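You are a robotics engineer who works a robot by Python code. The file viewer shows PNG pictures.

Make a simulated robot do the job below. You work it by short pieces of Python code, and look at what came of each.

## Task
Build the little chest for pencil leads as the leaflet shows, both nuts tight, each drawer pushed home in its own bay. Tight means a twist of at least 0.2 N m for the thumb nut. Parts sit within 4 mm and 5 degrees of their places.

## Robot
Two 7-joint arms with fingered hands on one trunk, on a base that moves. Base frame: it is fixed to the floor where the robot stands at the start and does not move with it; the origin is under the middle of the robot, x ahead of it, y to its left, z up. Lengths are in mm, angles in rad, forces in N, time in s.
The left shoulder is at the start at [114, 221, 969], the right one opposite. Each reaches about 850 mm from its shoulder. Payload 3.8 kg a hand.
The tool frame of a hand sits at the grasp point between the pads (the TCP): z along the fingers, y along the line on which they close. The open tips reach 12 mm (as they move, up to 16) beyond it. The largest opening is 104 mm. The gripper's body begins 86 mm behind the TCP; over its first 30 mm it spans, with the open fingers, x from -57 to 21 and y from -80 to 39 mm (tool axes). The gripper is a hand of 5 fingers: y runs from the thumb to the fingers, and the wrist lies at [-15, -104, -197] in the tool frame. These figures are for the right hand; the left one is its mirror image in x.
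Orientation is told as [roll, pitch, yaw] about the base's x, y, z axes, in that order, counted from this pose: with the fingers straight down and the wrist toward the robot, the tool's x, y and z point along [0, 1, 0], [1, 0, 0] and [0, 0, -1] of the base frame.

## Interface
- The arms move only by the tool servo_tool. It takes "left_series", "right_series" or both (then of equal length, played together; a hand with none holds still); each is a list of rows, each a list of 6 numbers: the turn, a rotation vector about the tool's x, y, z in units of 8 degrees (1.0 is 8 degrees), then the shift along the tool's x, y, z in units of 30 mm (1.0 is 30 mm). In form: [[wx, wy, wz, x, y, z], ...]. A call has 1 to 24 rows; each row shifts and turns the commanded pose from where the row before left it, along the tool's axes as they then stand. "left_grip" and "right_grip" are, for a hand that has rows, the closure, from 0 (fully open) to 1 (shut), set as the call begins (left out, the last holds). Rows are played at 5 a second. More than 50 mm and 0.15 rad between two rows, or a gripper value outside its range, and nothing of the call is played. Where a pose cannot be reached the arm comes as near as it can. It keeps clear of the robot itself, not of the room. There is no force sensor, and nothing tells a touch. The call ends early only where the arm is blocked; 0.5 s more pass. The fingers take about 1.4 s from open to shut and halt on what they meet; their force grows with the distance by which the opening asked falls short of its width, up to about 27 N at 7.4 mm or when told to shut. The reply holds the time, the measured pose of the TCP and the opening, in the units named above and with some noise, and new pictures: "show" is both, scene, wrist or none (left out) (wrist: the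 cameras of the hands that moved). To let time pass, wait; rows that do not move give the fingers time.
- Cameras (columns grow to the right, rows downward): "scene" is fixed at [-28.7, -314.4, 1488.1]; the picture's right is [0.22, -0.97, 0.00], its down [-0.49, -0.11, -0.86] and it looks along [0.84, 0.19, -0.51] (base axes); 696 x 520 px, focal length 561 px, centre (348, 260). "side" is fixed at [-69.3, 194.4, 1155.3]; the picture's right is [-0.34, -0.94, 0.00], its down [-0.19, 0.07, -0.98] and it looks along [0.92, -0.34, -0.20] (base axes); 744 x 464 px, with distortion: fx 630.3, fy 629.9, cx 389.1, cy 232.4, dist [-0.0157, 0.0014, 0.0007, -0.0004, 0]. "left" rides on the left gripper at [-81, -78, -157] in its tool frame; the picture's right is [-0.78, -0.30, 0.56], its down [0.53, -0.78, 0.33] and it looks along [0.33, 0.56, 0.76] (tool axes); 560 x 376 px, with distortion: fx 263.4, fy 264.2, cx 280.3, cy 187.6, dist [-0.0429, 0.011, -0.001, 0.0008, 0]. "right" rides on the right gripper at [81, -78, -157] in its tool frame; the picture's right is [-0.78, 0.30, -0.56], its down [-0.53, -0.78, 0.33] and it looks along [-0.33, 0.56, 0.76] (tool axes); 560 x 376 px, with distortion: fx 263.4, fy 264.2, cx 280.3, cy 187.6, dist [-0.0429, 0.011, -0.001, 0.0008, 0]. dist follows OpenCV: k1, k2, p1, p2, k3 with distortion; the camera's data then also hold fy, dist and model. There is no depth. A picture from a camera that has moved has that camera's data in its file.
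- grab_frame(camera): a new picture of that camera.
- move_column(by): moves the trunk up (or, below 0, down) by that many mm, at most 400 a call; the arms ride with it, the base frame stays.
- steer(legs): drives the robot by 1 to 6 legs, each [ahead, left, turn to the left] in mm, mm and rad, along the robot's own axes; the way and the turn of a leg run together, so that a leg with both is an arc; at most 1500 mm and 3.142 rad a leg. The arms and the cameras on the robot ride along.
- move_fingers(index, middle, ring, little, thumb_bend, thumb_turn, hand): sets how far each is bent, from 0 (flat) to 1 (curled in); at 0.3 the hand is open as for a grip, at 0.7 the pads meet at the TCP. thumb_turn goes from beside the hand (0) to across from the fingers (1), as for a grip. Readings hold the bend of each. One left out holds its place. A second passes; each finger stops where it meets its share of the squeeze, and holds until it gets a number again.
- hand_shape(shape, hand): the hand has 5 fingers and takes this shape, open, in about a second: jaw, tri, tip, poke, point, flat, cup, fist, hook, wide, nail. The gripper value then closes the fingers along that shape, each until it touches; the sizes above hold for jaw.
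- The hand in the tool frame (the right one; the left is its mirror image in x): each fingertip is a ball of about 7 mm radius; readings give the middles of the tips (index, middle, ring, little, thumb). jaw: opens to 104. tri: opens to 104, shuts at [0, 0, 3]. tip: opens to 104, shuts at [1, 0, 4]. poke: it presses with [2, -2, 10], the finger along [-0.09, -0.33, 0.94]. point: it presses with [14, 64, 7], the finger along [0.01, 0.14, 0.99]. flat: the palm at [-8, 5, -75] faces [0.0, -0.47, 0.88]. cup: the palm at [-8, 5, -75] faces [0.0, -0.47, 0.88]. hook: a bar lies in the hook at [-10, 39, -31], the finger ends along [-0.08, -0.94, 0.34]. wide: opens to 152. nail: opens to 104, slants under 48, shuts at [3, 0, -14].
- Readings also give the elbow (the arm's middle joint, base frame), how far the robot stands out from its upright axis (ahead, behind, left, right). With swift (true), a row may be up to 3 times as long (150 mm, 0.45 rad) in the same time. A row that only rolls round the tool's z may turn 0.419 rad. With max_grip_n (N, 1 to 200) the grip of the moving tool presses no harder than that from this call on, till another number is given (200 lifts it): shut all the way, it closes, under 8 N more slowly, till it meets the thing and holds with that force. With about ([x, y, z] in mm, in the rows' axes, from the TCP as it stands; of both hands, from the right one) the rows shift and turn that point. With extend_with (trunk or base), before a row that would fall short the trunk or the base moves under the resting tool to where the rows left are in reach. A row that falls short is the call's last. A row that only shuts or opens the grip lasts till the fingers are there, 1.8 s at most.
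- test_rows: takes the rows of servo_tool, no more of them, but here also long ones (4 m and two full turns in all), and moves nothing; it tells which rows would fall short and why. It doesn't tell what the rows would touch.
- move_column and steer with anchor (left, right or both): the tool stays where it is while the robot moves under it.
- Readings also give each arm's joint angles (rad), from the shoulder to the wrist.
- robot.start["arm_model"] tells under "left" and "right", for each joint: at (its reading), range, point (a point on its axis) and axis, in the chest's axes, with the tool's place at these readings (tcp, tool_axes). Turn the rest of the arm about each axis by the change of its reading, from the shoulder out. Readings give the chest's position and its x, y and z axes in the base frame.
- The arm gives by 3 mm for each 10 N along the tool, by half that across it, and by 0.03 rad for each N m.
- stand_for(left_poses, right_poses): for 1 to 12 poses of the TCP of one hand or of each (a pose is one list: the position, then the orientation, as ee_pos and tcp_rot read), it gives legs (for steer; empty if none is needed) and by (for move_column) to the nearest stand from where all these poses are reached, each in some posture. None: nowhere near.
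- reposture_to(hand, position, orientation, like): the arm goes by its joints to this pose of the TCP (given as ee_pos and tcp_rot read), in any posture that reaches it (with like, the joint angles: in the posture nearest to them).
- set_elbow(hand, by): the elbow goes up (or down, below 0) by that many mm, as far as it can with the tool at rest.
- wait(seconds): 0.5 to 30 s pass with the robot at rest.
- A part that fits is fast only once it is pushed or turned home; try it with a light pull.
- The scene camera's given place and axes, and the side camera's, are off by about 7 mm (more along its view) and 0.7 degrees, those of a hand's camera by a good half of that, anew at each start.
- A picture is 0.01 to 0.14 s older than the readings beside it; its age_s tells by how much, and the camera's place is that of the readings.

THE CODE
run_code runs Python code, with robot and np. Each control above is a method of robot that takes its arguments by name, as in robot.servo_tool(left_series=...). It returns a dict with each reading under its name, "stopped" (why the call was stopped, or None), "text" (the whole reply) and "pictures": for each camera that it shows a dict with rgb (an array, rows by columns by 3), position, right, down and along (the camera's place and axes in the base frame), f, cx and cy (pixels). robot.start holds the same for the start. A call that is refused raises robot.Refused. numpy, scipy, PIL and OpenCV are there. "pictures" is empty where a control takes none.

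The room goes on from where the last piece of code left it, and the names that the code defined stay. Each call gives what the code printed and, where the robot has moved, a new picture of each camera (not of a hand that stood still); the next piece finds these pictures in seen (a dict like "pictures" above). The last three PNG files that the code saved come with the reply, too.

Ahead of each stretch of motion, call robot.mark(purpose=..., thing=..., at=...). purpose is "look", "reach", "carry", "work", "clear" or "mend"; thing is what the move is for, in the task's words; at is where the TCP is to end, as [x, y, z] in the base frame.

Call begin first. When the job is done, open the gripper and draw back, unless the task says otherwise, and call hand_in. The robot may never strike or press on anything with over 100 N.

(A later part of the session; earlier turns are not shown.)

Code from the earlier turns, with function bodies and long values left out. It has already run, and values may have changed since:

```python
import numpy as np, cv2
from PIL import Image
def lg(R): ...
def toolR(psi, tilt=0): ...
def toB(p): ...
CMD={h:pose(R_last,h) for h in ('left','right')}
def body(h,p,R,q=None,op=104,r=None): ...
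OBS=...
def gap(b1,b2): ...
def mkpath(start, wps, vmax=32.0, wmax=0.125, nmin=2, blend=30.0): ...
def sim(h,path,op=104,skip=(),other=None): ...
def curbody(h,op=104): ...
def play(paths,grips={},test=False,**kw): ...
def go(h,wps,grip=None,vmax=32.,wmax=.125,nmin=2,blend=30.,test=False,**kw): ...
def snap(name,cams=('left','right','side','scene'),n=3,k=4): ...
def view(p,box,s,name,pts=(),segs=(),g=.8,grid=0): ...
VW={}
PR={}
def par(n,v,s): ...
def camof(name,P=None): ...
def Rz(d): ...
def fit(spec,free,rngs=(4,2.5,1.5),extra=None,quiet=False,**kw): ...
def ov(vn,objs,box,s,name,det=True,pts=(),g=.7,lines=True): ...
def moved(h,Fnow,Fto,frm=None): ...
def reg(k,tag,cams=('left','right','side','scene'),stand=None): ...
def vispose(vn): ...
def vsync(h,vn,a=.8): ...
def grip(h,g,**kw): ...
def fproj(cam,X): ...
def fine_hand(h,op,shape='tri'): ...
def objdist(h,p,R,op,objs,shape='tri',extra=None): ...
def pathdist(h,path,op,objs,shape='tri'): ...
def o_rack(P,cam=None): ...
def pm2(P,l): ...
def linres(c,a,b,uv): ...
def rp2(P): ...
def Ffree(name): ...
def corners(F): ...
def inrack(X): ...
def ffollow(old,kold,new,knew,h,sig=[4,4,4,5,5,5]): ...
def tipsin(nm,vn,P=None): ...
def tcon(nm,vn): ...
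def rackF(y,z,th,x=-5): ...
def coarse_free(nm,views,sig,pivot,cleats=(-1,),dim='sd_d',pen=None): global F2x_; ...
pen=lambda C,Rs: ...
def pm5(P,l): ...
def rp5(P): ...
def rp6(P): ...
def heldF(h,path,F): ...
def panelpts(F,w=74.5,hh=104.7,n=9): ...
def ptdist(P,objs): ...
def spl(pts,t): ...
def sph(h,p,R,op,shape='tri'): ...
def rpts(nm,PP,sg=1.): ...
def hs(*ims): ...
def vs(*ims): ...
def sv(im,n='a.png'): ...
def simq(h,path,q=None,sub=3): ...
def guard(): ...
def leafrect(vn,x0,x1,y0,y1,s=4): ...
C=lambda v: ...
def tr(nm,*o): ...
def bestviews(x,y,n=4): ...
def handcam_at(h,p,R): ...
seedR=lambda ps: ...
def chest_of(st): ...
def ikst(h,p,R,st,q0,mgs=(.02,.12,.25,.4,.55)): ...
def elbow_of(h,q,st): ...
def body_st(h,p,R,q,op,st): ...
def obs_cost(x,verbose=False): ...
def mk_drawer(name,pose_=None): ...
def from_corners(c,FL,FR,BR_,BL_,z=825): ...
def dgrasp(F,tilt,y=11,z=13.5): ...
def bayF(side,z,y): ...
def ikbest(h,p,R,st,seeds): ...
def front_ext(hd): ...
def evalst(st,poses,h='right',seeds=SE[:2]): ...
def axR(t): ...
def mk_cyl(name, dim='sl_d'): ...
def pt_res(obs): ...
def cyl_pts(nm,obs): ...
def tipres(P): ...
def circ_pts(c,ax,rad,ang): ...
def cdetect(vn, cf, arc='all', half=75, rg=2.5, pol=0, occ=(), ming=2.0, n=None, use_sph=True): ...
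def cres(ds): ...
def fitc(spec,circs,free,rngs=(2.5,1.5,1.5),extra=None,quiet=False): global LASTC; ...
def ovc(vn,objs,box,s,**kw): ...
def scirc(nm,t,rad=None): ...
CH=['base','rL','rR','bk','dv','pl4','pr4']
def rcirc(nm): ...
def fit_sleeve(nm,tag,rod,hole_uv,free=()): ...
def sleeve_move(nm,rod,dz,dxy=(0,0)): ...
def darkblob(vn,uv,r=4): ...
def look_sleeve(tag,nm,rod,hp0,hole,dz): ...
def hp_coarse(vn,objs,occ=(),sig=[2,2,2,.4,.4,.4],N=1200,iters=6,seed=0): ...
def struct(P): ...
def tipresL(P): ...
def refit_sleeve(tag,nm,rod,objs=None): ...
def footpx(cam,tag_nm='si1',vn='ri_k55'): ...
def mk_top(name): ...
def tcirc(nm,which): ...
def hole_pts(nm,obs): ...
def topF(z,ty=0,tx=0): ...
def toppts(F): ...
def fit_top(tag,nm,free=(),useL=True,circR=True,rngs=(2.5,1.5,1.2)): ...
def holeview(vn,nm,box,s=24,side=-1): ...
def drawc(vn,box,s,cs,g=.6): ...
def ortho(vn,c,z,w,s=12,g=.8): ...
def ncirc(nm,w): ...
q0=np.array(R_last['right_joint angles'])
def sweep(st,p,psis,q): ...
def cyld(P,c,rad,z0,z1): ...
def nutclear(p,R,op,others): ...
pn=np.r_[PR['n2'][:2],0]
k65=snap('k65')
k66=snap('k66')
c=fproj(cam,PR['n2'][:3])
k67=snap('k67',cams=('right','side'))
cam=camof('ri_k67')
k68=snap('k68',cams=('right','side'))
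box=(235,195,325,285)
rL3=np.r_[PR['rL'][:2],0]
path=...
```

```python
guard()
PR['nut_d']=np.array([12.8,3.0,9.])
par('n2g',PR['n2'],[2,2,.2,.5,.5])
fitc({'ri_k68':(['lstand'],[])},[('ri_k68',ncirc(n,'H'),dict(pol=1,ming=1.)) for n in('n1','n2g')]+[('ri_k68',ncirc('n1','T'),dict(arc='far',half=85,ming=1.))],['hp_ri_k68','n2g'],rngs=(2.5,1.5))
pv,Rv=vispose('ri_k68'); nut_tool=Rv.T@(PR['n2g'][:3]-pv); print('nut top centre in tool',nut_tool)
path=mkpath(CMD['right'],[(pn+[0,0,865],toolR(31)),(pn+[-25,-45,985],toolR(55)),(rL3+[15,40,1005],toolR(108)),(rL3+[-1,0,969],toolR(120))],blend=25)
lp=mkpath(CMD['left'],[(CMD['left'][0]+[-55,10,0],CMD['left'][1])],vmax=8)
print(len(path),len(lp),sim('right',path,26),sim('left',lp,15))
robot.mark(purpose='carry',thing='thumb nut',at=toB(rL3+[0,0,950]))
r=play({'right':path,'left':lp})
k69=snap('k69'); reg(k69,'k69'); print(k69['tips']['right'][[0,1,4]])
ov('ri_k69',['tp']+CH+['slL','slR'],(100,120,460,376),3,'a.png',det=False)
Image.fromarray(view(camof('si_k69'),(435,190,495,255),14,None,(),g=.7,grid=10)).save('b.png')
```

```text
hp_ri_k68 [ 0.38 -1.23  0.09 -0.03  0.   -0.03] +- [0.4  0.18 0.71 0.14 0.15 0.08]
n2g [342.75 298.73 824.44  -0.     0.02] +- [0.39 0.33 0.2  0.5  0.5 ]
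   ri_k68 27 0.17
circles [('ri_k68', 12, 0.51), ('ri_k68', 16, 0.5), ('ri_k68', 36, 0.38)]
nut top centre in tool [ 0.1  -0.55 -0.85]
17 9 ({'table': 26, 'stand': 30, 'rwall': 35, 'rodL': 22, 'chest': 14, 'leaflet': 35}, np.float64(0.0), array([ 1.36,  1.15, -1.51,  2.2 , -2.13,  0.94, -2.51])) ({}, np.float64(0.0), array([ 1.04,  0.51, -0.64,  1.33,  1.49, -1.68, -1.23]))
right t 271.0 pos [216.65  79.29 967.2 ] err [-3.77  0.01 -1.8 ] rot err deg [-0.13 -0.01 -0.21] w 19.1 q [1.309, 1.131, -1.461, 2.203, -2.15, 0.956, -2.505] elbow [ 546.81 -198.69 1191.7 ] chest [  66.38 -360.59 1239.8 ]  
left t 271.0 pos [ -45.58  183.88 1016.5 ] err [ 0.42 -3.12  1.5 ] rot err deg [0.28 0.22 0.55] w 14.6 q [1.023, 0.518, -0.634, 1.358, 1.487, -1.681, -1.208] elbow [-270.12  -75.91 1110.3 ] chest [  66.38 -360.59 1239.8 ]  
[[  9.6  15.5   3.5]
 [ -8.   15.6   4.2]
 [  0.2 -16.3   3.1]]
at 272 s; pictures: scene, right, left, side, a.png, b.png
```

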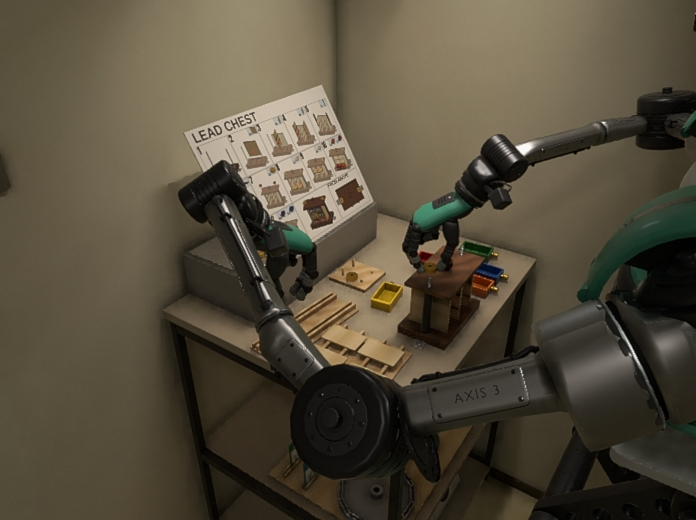

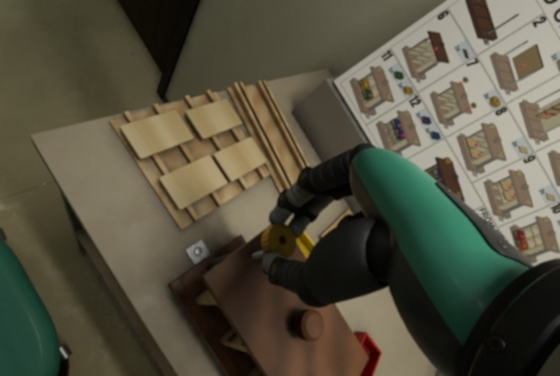

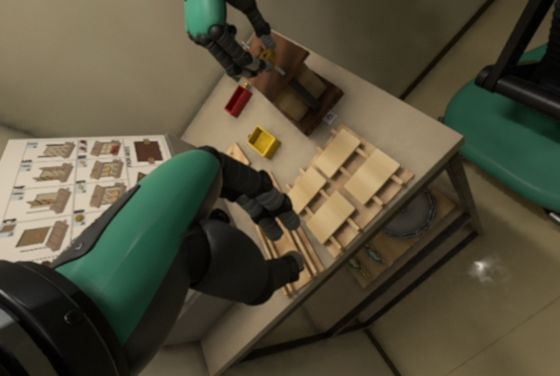

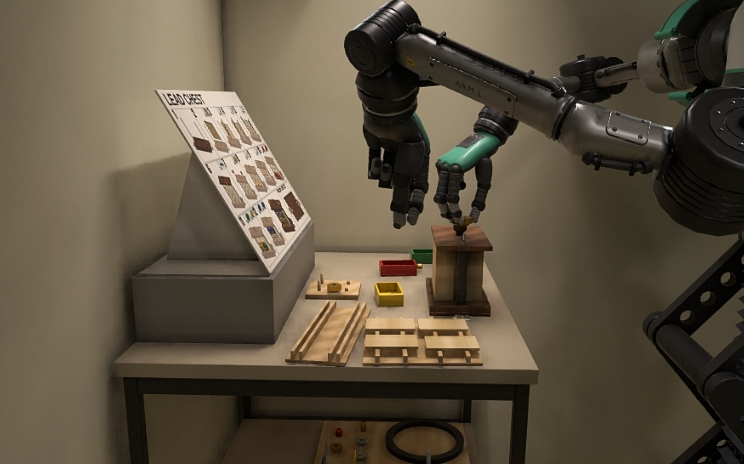

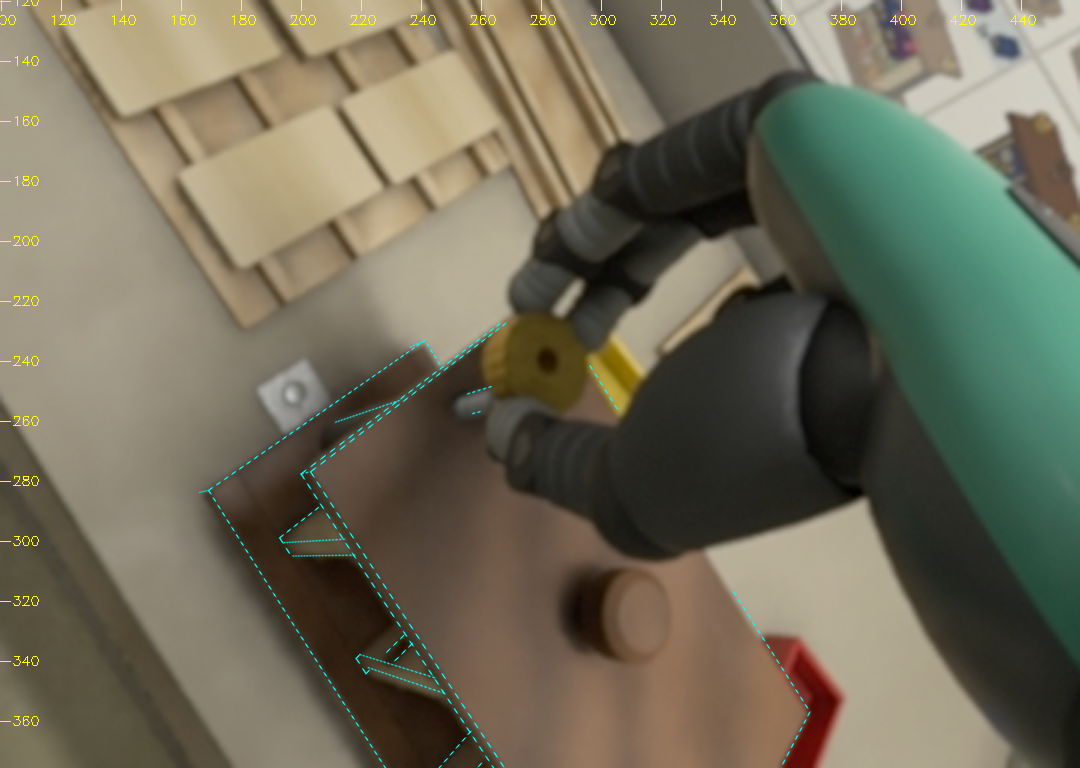

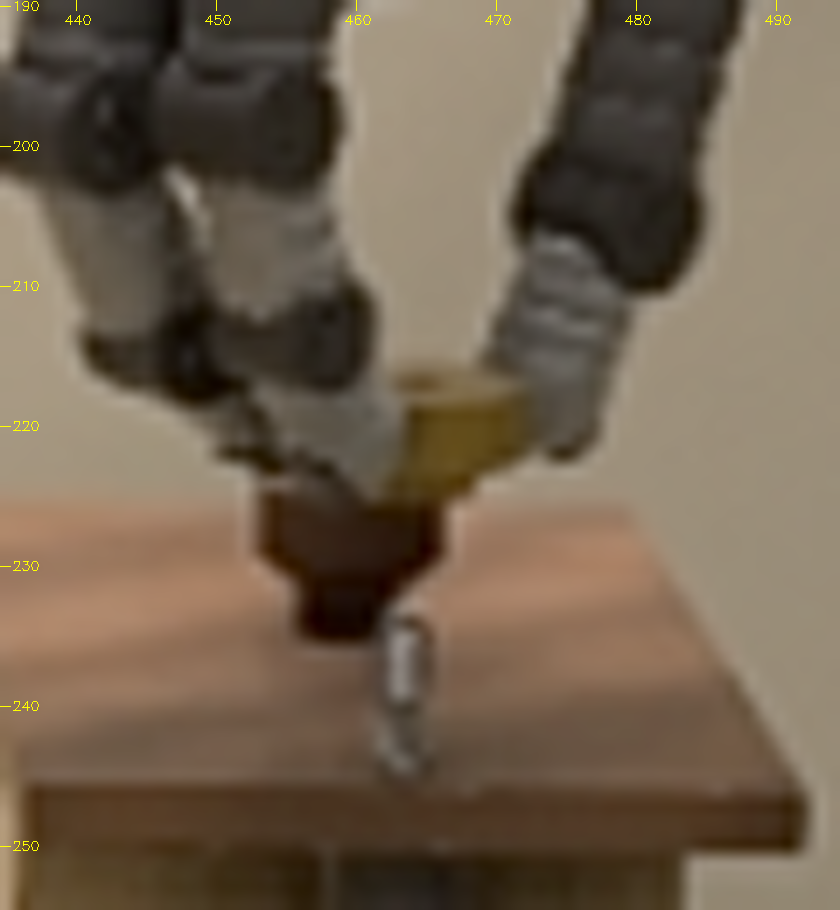

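```python
guard()
par('tp',PR['te'],[1.5,1.5,1.5,.7,.7,.7])
fit({'ri_k69':(['tp','base','dv','pl4','lstand','rL'],['bk','slL','pr4']),'ri_k65':(['tp','base','lstand','rL','rack'],['bk','slL','pl4']),'si_k65':(['tp'],CH,{'tp':(4,)}),'sc_k65':(['tp'],CH,{'tp':(4,)}),'le_k65':(['tp','base','slL','rL','rR','pl4'],['bk','dv'],{'tp':(4,)}),'le_k69':(['tp','base','slL','rL','pl4'],['bk','dv'],{'tp':(4,)})},['tp','hp_ri_k69','hp_ri_k65','hp_le_k65','hp_le_k69'],rngs=(3,2,1.5))
def fit_nut(tag,nm,side=True,left=True,hole=True):
    pv,Rv=vispose('ri_'+tag); c=pv+Rv@nut_tool; par(nm,np.r_[c,0,0],[1.5,1.5,1.,4,4])
    cs=[('ri_'+tag,ncirc(nm,'T'),dict(ming=1.5,use_sph=False,arc='far',half=35)),('ri_'+tag,ncirc(nm,'B'),dict(ming=1.5,use_sph=False,arc='near',half=45))]
    if hole: cs.append(('ri_'+tag,ncirc(nm,'H'),dict(pol=1,ming=1.,use_sph=False)))
    fitc({},cs,[nm],rngs=(2,1.5))
    print('in tool',Rv.T@(PR[nm][:3]-pv),'hand',pv)
    ims=[]
    for vn,w in [('ri_',32),('si_',16),('sc_',15),('le_',16)]:
        vn+=tag
        if vn not in VW: ims.append(np.zeros((560,560,3),np.uint8)); continue
        cam=camof(vn); c=fproj(cam,PR[nm][:3]-[0,0,12]); box=(int(c[0]-w),int(c[1]-w),int(c[0]+w),int(c[1]+w))
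        rod=PR['rL'] if PR[nm][0]<290 else PR['rR']
        ims.append(cv2.resize(drawc(vn,box,int(560/2/w)+1,[(*ncirc(nm,k_)(PR),col) for k_,col in(('T',(0,255,255)),('H',(0,255,255)),('B',(255,0,0)))]+[(np.r_[rod[:2],z],(0,0,1),2.84,(0,255,0)) for z in (940.3,PR['tp'][2])],g=.7),(560,560)))
    Image.fromarray(np.vstack([np.hstack(ims[:2]),np.hstack(ims[2:4])])).save('a.png')
fit_nut('k69','na')
ov('ri_k69',['tp','base','dv','pl4','rL'],(150,200,400,376),4,'b.png')
```

```text
tp [291.62  78.3  921.87  -0.41  -0.27  -0.23] +- [0.21 0.13 0.15 0.2  0.08 0.09]
hp_ri_k69 [-0.53  1.07 -0.75 -0.52 -0.28  0.01] +- [0.24 0.18 0.32 0.08 0.09 0.05]
hp_ri_k65 [ 2.38  0.2  -1.75  0.2  -0.05  0.13] +- [0.3  0.2  0.29 0.07 0.1  0.04]
hp_le_k65 [-0.26  0.57  1.51 -0.03  0.13  0.  ] +- [0.53 0.48 0.59 0.09 0.09 0.1 ]
hp_le_k69 [-1.79  0.57  1.76  0.01 -0.03  0.12] +- [0.63 0.53 0.66 0.1  0.1  0.1 ]
   ri_k69 207 0.79   ri_k65 222 0.46   si_k65 40 0.63   sc_k65 47 0.4   le_k65 158 0.62   le_k69 119 0.59
na [215.89  80.11 967.46  -3.15  -0.99] +- [0.23 0.5  0.8  1.83 2.38]

circles [('ri_k69', 12, 0.92), ('ri_k69', 14, 0.76), ('ri_k69', 16, 0.22)]
in tool [ 0.52 -0.25 -0.55] hand [216.22  80.58 966.91]
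at 272 s; pictures: a.png, b.png
```

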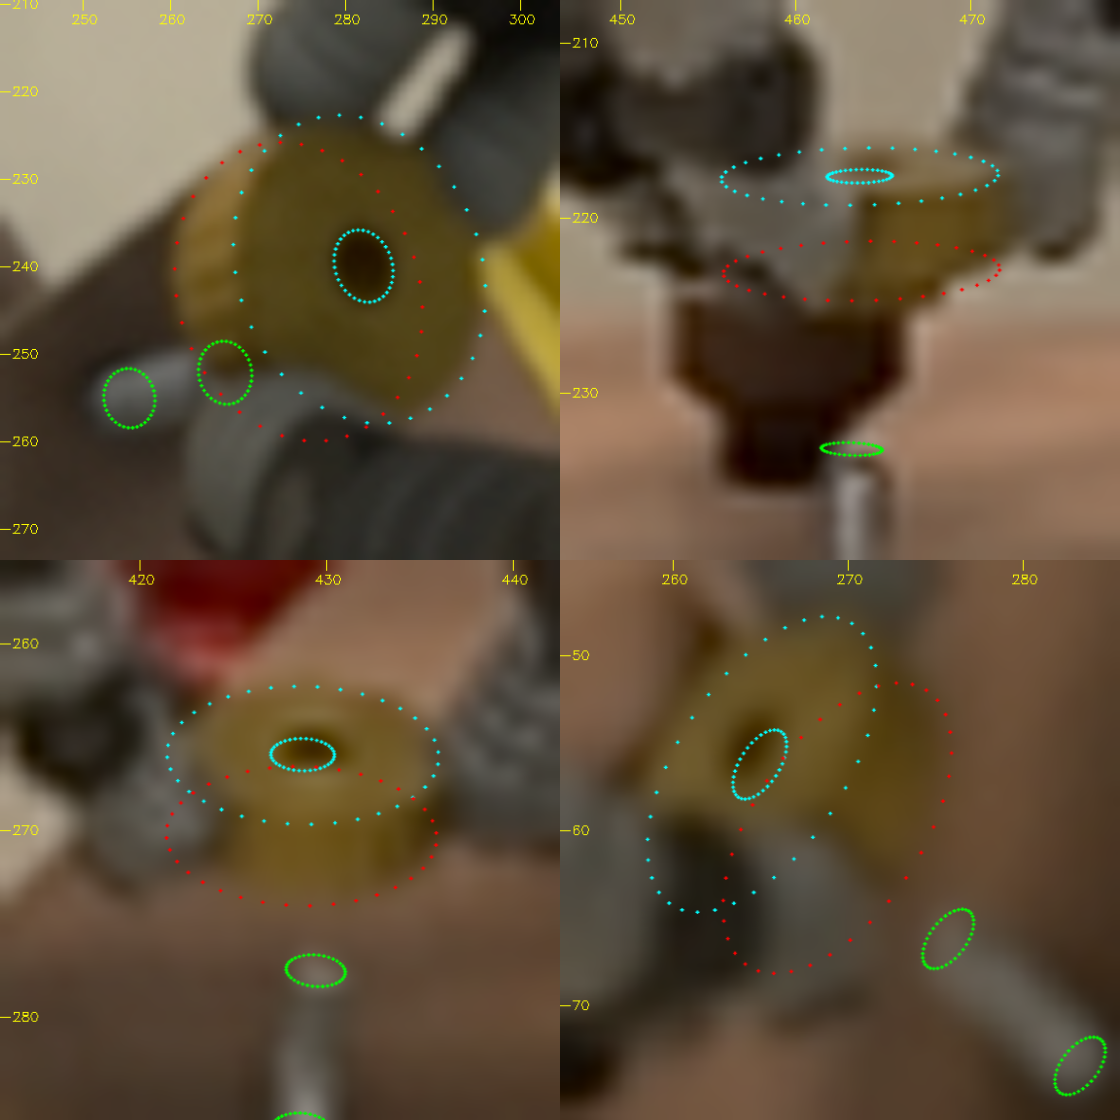

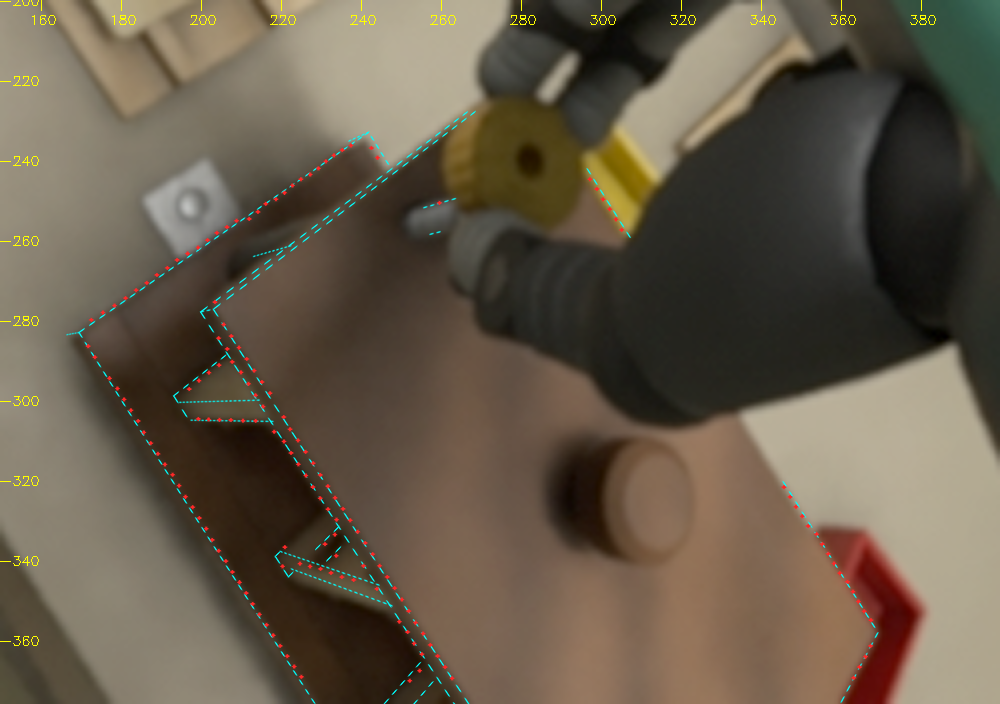

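```python
guard()
def blob(vn,uv,rad=2.5):
    im=VW[vn]['pic']['rgb'].astype(float).mean(2); uv=np.array(uv,float)
    for _ in range(4):
        x0,y0=np.round(uv).astype(int); k=int(rad+2); ys,xs=np.mgrid[y0-k:y0+k+1,x0-k:x0+k+1]; a=im[ys,xs]; d=np.hypot(xs-uv[0],ys-uv[1]); m=d<=rad
        th=(a[m].min()+np.percentile(a[m],75))/2; w=np.maximum(th-a,0)*np.clip(rad+.5-d,0,1); uv=np.array([(w*xs).sum(),(w*ys).sum()])/w.sum()
    return uv
def fit_hand(tag,objs=('tp','base','lstand','rL','rR'),occ=('bk','slL','slR','pl4','pr4','dv')):
    fit({'ri_'+tag:(list(objs),list(occ))},['hp_ri_'+tag],rngs=(3,2,1.5))
def fit_nut(tag,nm,pts=('si_','sc_','le_'),hole=True,z=None):
    pv,Rv=vispose('ri_'+tag); c=pv+Rv@nut_tool
    if z: c[2]=z
    par(nm,np.r_[c,0,0],[1.5,1.5,1.,3,3])
    cs=[('ri_'+tag,ncirc(nm,'T'),dict(ming=1.5,use_sph=False,arc='far',half=35)),('ri_'+tag,ncirc(nm,'B'),dict(ming=1.5,use_sph=False,arc='near',half=45))]
    if hole: cs.append(('ri_'+tag,ncirc(nm,'H'),dict(pol=1,ming=1.,use_sph=False)))
    fitc({},cs,[nm],rngs=(2,),quiet=True)
    ob={p+tag:blob(p+tag,fproj(camof(p+tag),PR[nm][:3])) for p in pts if p+tag in VW}
    ex=lambda P:np.concatenate([(fproj(camof(v,P),P[nm][:3])-o)/(.35 if v[:2]!='le' else .6) for v,o in ob.items()]) if ob else np.zeros(0)
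    fitc({},cs,[nm],rngs=(1.5,),extra=ex)
    print('blob res',{v:(o-fproj(camof(v),PR[nm][:3])).round(2) for v,o in ob.items()})
    rod=PR['rL'] if PR[nm][0]<290 else PR['rR']
    print('in tool',Rv.T@(PR[nm][:3]-pv),'hand',pv,'nut-rod',PR[nm][:2]-rod[:2])
    ims=[]
    for vn,w in [('ri_',32),('si_',16),('sc_',15),('le_',16)]:
        vn+=tag
        if vn not in VW: ims.append(np.zeros((560,560,3),np.uint8)); continue
        cam=camof(vn); c=fproj(cam,PR[nm][:3]-[0,0,10]); box=(int(c[0]-w),int(c[1]-w),int(c[0]+w),int(c[1]+w))
        try: ims.append(cv2.resize(drawc(vn,box,int(560/2/w)+1,[(*ncirc(nm,k_)(PR),col) for k_,col in(('T',(0,255,255)),('H',(0,255,255)),('B',(255,0,0)))]+[(np.r_[rod[:2],z],(0,0,1),2.84,(0,255,0)) for z in (939.8,PR['tp'][2])],g=.7),(560,560)))
        except Exception: ims.append(np.zeros((560,560,3),np.uint8))
    Image.fromarray(np.vstack([np.hstack(ims[:2]),np.hstack(ims[2:4])])).save('a.png')
fit_hand('k69'); fit_nut('k69','na')
```

```text
hp_ri_k69 [-0.48  1.04 -0.65 -0.54 -0.27  0.  ] +- [0.24 0.14 0.28 0.07 0.09 0.05]
   ri_k69 192 0.77
na [215.79  79.43 968.51  -2.72  -0.02] +- [0.19 0.27 0.43 1.6  2.08]

circles [('ri_k69', 13, 0.89), ('ri_k69', 14, 0.8), ('ri_k69', 16, 0.24)]
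blob res {'si_k69': array([0.61, 3.31]), 'sc_k69': array([0.23, 0.06]), 'le_k69': array([-0.32, -0.27])}
in tool [ 0.97 -0.75 -1.47] hand [216.27  80.54 967.02] nut-rod [-5.63  0.15]
at 272 s; pictures: a.png
```

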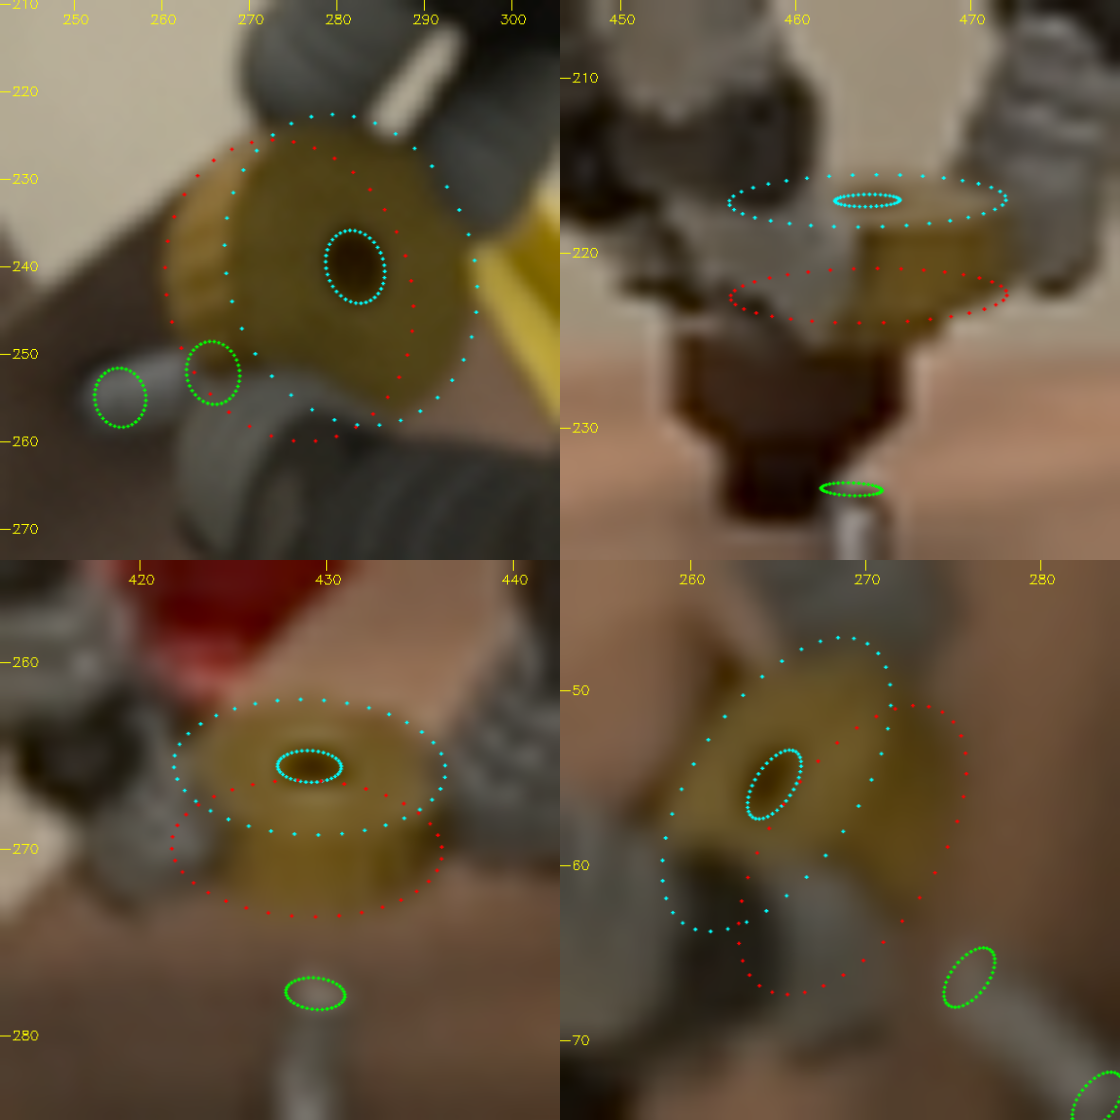

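```python
guard()
vsync('right','ri_k69',.9)
pv,Rv=vispose('ri_k69')
tgt=moved('right',(PR['na'][:3],axR(PR['na'][3:5]*.5)),(np.r_[PR['rL'][:2],956.],np.eye(3)),frm=(pv,Rv)); print(tgt[0]-CMD['right'][0],np.degrees(lg(tgt[1]@toolR(120).T)))
robot.mark(purpose='carry',thing='thumb nut',at=toB(tgt[0]))
r=go('right',[(tgt[0]+[0,0,6],tgt[1]),tgt],nmin=5,blend=3)
k70=snap('k70'); reg(k70,'k70'); PR['hp_le_k70']=PR['hp_le_k69'].copy()
fit_hand('k70'); fit_nut('k70','nb',pts=('sc_','le_'))
```

```text
[  5.21   0.01 -12.68] [ 0.63 -0.16 -0.32]
right t 273.7 pos [222.9   78.86 955.1 ] err [ 1.   -1.58  0.56] rot err deg [0.43 0.04 0.05] w 17.8 q [1.279, 1.15, -1.475, 2.206, -2.21, 0.918, -2.498] elbow [ 549.02 -202.02 1185.1 ] chest [  66.35 -360.49 1239.8 ]  
hp_ri_k70 [-0.49  1.81 -0.36 -0.55 -0.22 -0.03] +- [0.22 0.12 0.25 0.07 0.09 0.05]
   ri_k70 200 0.81
nb [222.14  79.76 956.47  -2.25   0.05] +- [0.19 0.32 0.47 1.66 2.15]

circles [('ri_k70', 13, 0.57), ('ri_k70', 14, 0.65), ('ri_k70', 16, 0.19)]
blob res {'sc_k70': array([ 0.24, -0.07]), 'le_k70': array([-0.47, -0.22])}
in tool [ 0.69 -0.6  -1.58] hand [222.45  80.64 954.91] nut-rod [0.72 0.48]
at 275 s; pictures: scene, right, side, a.png
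```

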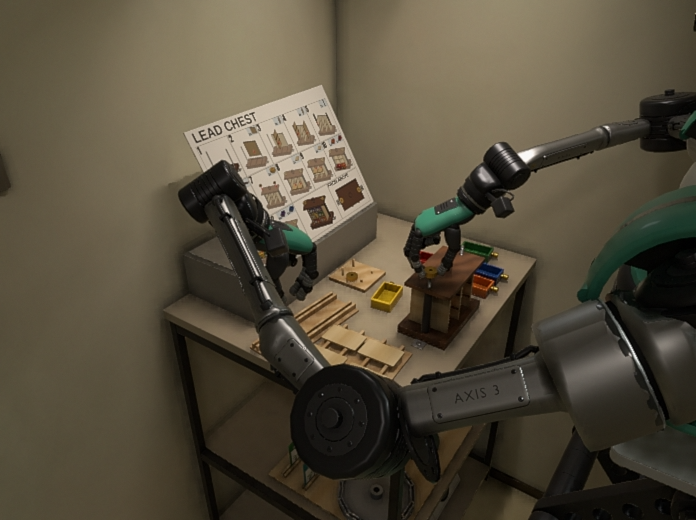

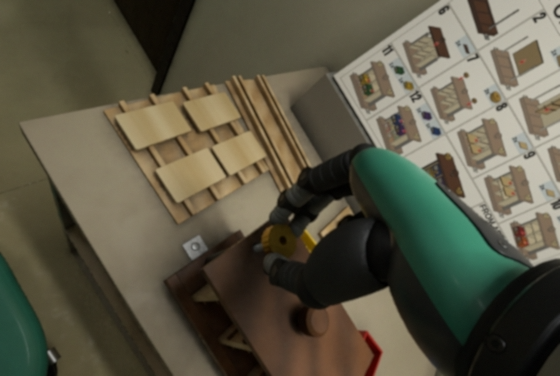

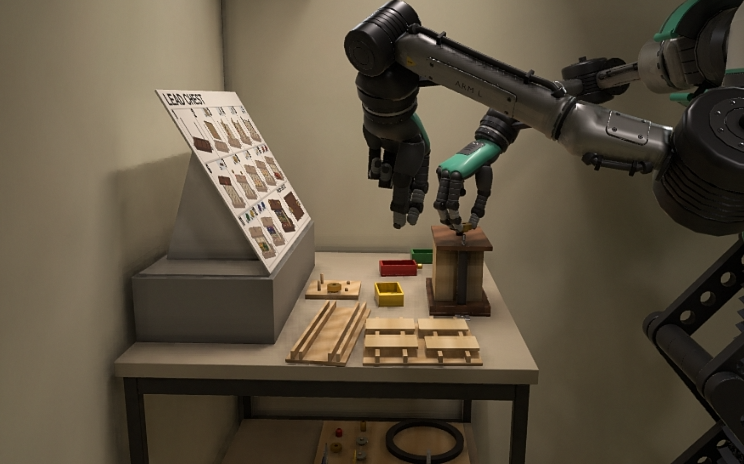

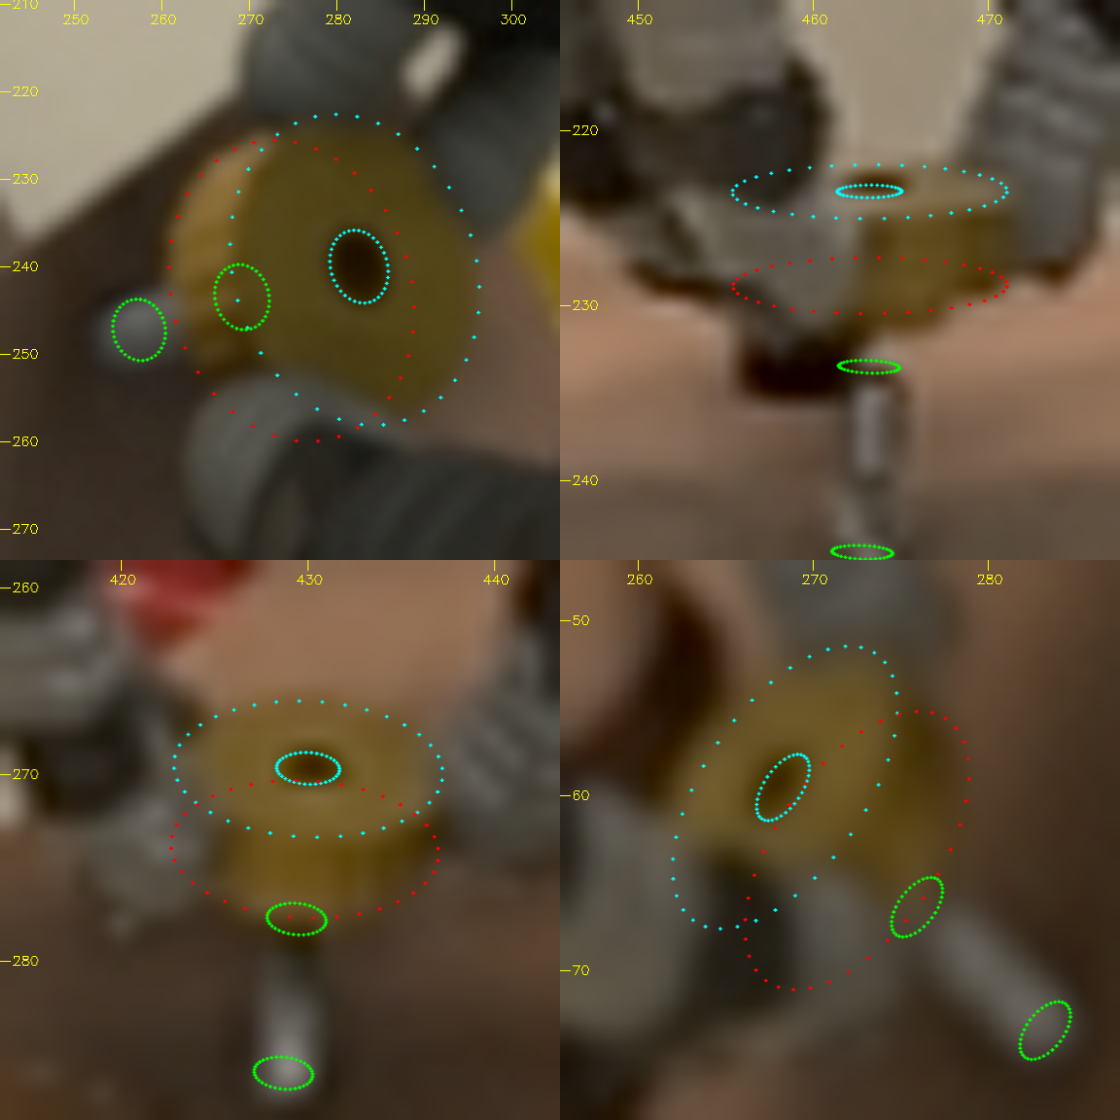

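```python
guard()
p,R=CMD['right']; p1=p+[-.6,0,0]
robot.mark(purpose='carry',thing='thumb nut',at=toB(p1+[0,0,-6.5]))
r=play({'right':[(p1+[0,0,-z],R) for z in (1.2,3,4.6,5.8,6.5)]})
k71=snap('k71'); reg(k71,'k71'); PR['hp_le_k71']=PR['hp_le_k69'].copy(); print(k71['tips']['right'][[0,1,4]])
fit_hand('k71'); fit_nut('k71','nc',pts=('sc_','le_'))
```

```text
right t 276.3 pos [221.43  80.23 950.2 ] err [ 0.13 -0.21  2.16] rot err deg [ 0.61 -0.05  0.11] w 19.0 q [1.269, 1.143, -1.48, 2.196, -2.224, 0.908, -2.494] elbow [ 545.86 -202.14 1186.8 ] chest [  66.17 -360.88 1239.9 ]  
[[  7.8  16.3   3.3]
 [ -8.   15.6   4.2]
 [ -1.6 -16.6   1.6]]
hp_ri_k71 [-0.01  1.58 -0.54 -0.55 -0.29 -0.08] +- [0.21 0.11 0.26 0.07 0.08 0.05]
   ri_k71 196 0.81
nc [221.35  80.93 951.26  -5.95  -0.99] +- [0.19 0.32 0.48 1.42 2.09]

circles [('ri_k71', 14, 0.69), ('ri_k71', 14, 0.74), ('ri_k71', 16, 0.24)]
blob res {'sc_k71': array([ 0.05, -0.21]), 'le_k71': array([-0.46, -0.43])}
in tool [ 0.52 -0.61 -1.81] hand [221.51  81.74 949.46] nut-rod [-0.08  1.64]
at 278 s; pictures: scene, right, side, a.png
```

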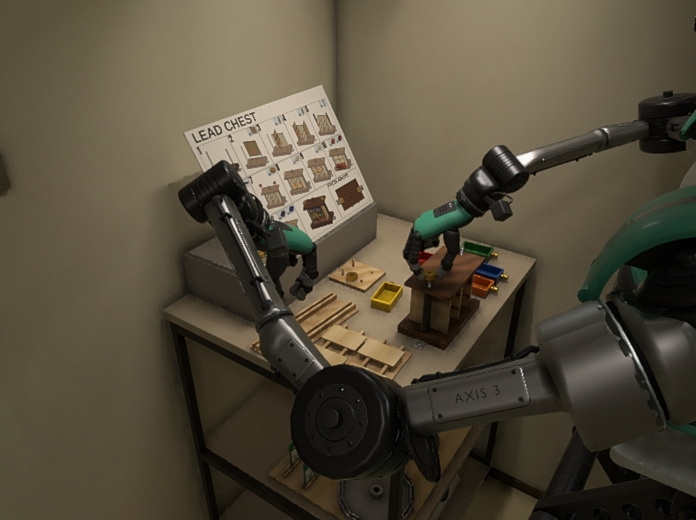

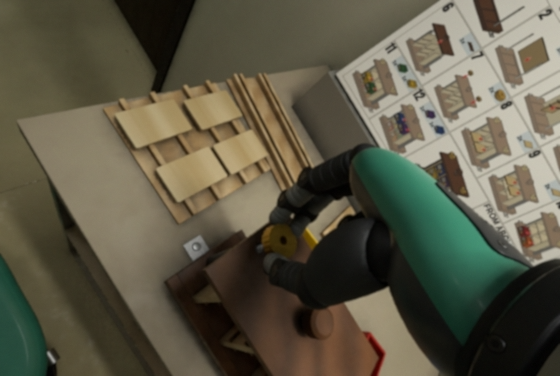

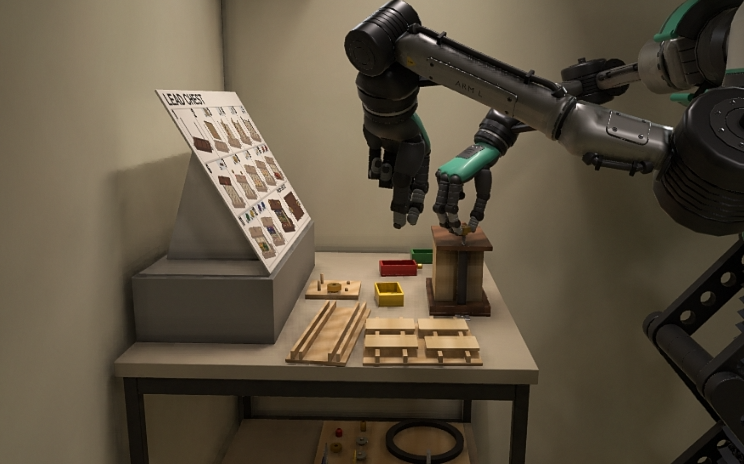

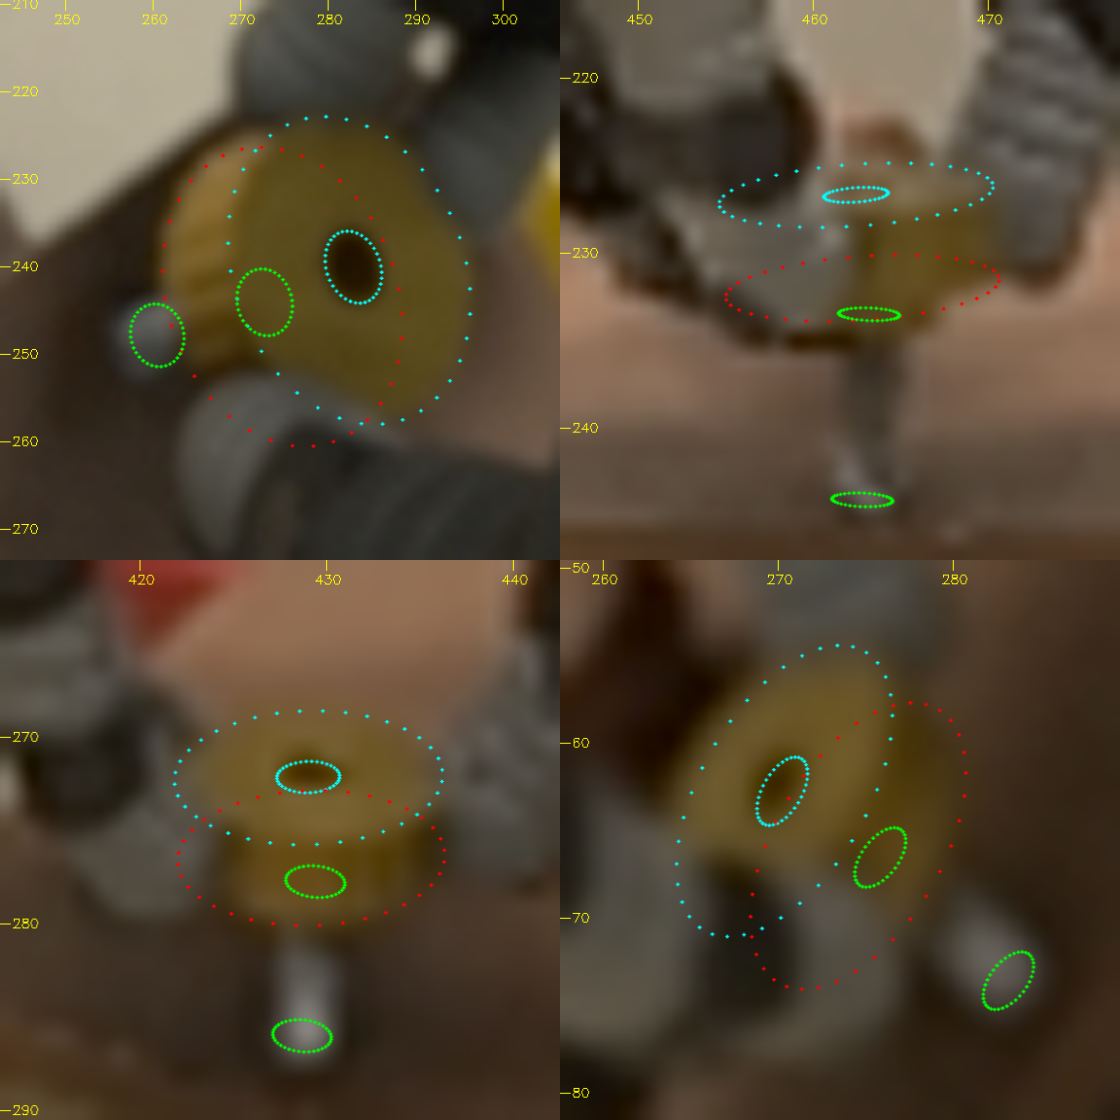

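```python
guard()
def psi_of(R): return float(np.degrees(np.arctan2(R[1,1],R[0,1])))
def turnpath(p0,R0_,p1,dpsi,wmax=20.,nmin=3,R1=None):
    n=nmin
    while True:
        v=np.minimum(np.minimum(np.arange(1,n+1)/2.,np.arange(n,0,-1)/2.2),1.)
        if abs(dpsi)*v.max()/v.sum()<=wmax: break
        n+=1
    return [(p0+(p1-p0)*t,Rz(dpsi*t)@R0_) for t in np.cumsum(v)/v.sum()]
p,R=CMD['right']; print(psi_of(R))
pa=p+[0,-1.2,0]
path=[(pa,Rz(-3)@R)]+turnpath(pa,Rz(-3)@R,pa+[-1.4,.5,-.4],-57,wmax=8.)
robot.mark(purpose='work',thing='thumb nut',at=toB(path[-1][0]))
r=play({'right':path})
k72=snap('k72'); reg(k72,'k72'); PR['hp_le_k72']=PR['hp_le_k69'].copy(); print(k72['tips']['right'][[0,1,4]])
fit_hand('k72'); fit_nut('k72','nd',pts=('sc_',))
```

```text
119.682104732643
right t 280.3 pos [220.17  79.01 948.9 ] err [ 0.27 -0.72  1.26] rot err deg [ 0.69 -0.27 -0.05] w 17.7 q [1.206, 0.806, -1.442, 2.178, -2.562, 1.751, -1.374] elbow [ 486.76 -135.73 1148.1 ] chest [  66.97 -360.15 1237.9 ]  
[[  7.8  16.3   3.3]
 [ -9.5  15.4   3.6]
 [  0.5 -17.2   3. ]]
hp_ri_k72 [ 0.8   1.05  0.93 -0.01  0.09 -0.01] +- [0.18 0.09 0.25 0.06 0.08 0.04]
   ri_k72 245 0.48
nd [220.3   79.72 950.52   0.1    1.25] +- [0.46 0.2  0.68 2.32 1.6 ]

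circles [('ri_k72', 14, 0.52), ('ri_k72', 16, 0.5), ('ri_k72', 16, 0.28)]
blob res {'sc_k72': array([0.22, 0.32])}
in tool [ 0.44 -0.99 -0.44] hand [221.18  80.35 950.1 ] nut-rod [-1.13  0.43]
at 282 s; pictures: scene, right, side, a.png
```

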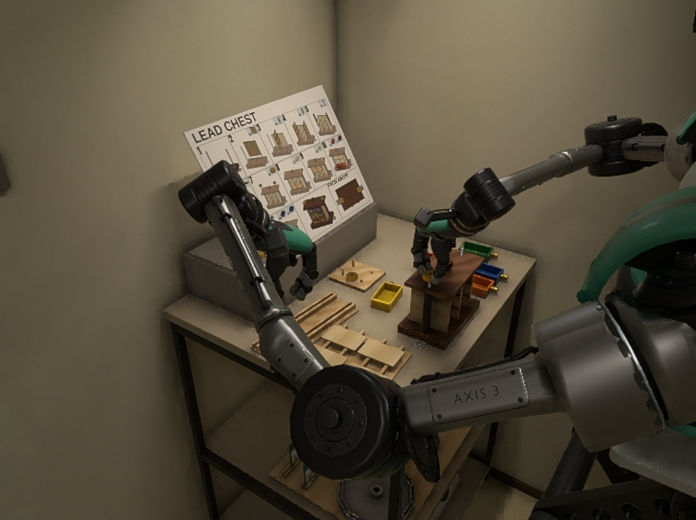

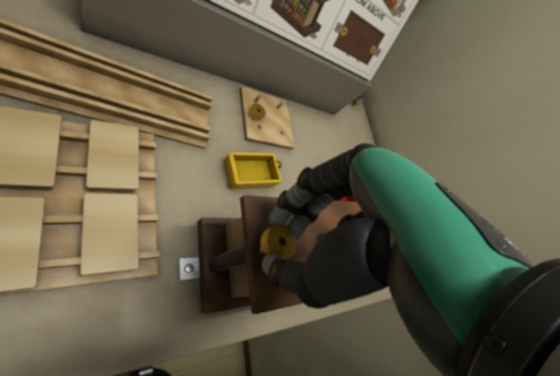

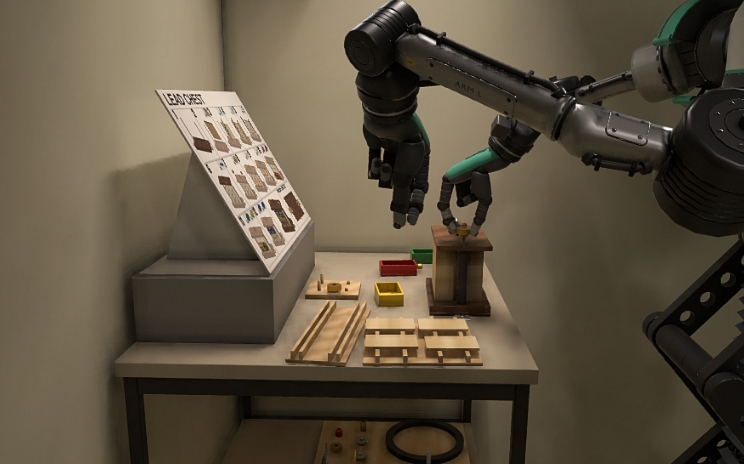

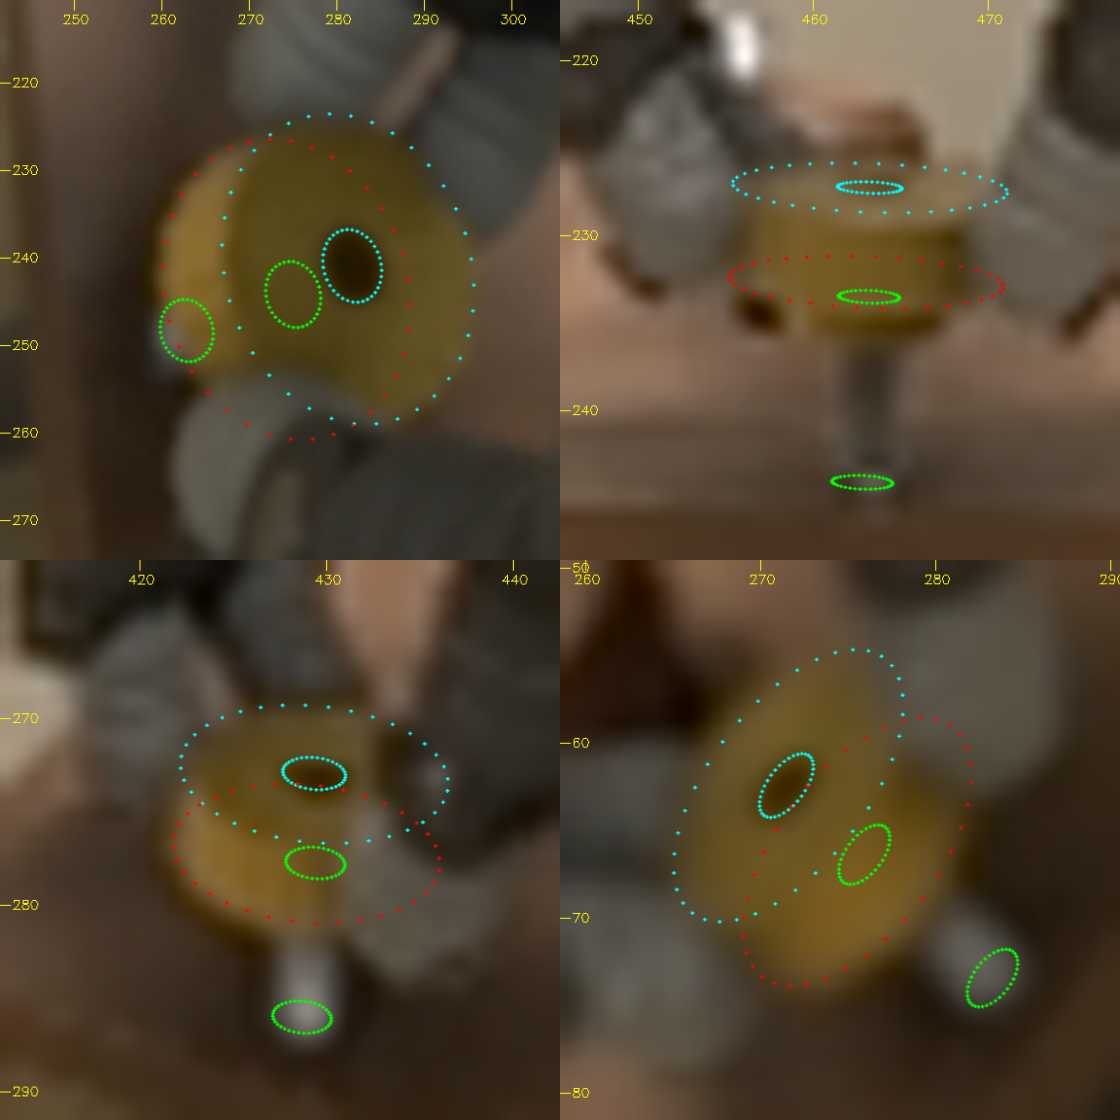

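```python
guard()
p,R=CMD['right']
path=turnpath(p,R,p+[.3,0,-.6],-80,wmax=8.3)
play({'right':path},test=True); print(sim('right',path,20,other=curbody('left')))
robot.mark(purpose='work',thing='thumb nut',at=toB(path[-1][0]))
r=play({'right':path})
k73=snap('k73'); reg(k73,'k73'); PR['hp_le_k73']=PR['hp_le_k69'].copy(); print(k73['tips']['right'][[0,1,4]])
fit_hand('k73'); fit_nut('k73','ne',pts=('sc_',))
```

```text
every row is in reach
right fingertips at the last pose, as now bent (base frame): [[857.0, -276.0, 944.0], [845.0, -288.0, 944.0], [820.0, -288.0, 1013.0], [810.0, -296.0, 1018.0], [826.0, -260.0, 945.0]]
({'rodL': 3, 'chest': -8}, np.float64(0.001), array([ 1.58,  0.42, -1.77,  1.59, -1.67,  2.01, -0.08]))
right t 284.4 pos [221.39  80.32 948.1 ] err [1.19 0.59 1.06] rot err deg [ 0.75  0.22 -0.15] w 19.0 q [1.799, 0.365, -2.035, 1.609, -1.466, 1.812, -0.077] elbow [ 377.85  -53.46 1271.2 ] chest [  65.23 -360.91 1237.4 ]  
[[  7.9  15.9   2.2]
 [ -9.5  15.4   3.6]
 [ -0.9 -17.4   2.6]]
hp_ri_k73 [-0.14 -0.91  0.5  -0.16  0.07 -0.07] +- [0.22 0.2  0.3  0.08 0.1  0.09]
   ri_k73 296 0.52
ne [220.31  79.17 948.33   0.88   2.6 ] +- [0.23 0.31 0.5  1.65 2.26]

circles [('ri_k73', 14, 0.41), ('ri_k73', 14, 0.36), ('ri_k73', 16, 0.35)]
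blob res {'sc_k73': array([0.59, 0.11])}
in tool [-0.22 -0.77  0.17] hand [221.11  79.1  948.5 ] nut-rod [-1.11 -0.12]
at 286 s; pictures: scene, right, side, a.png
```

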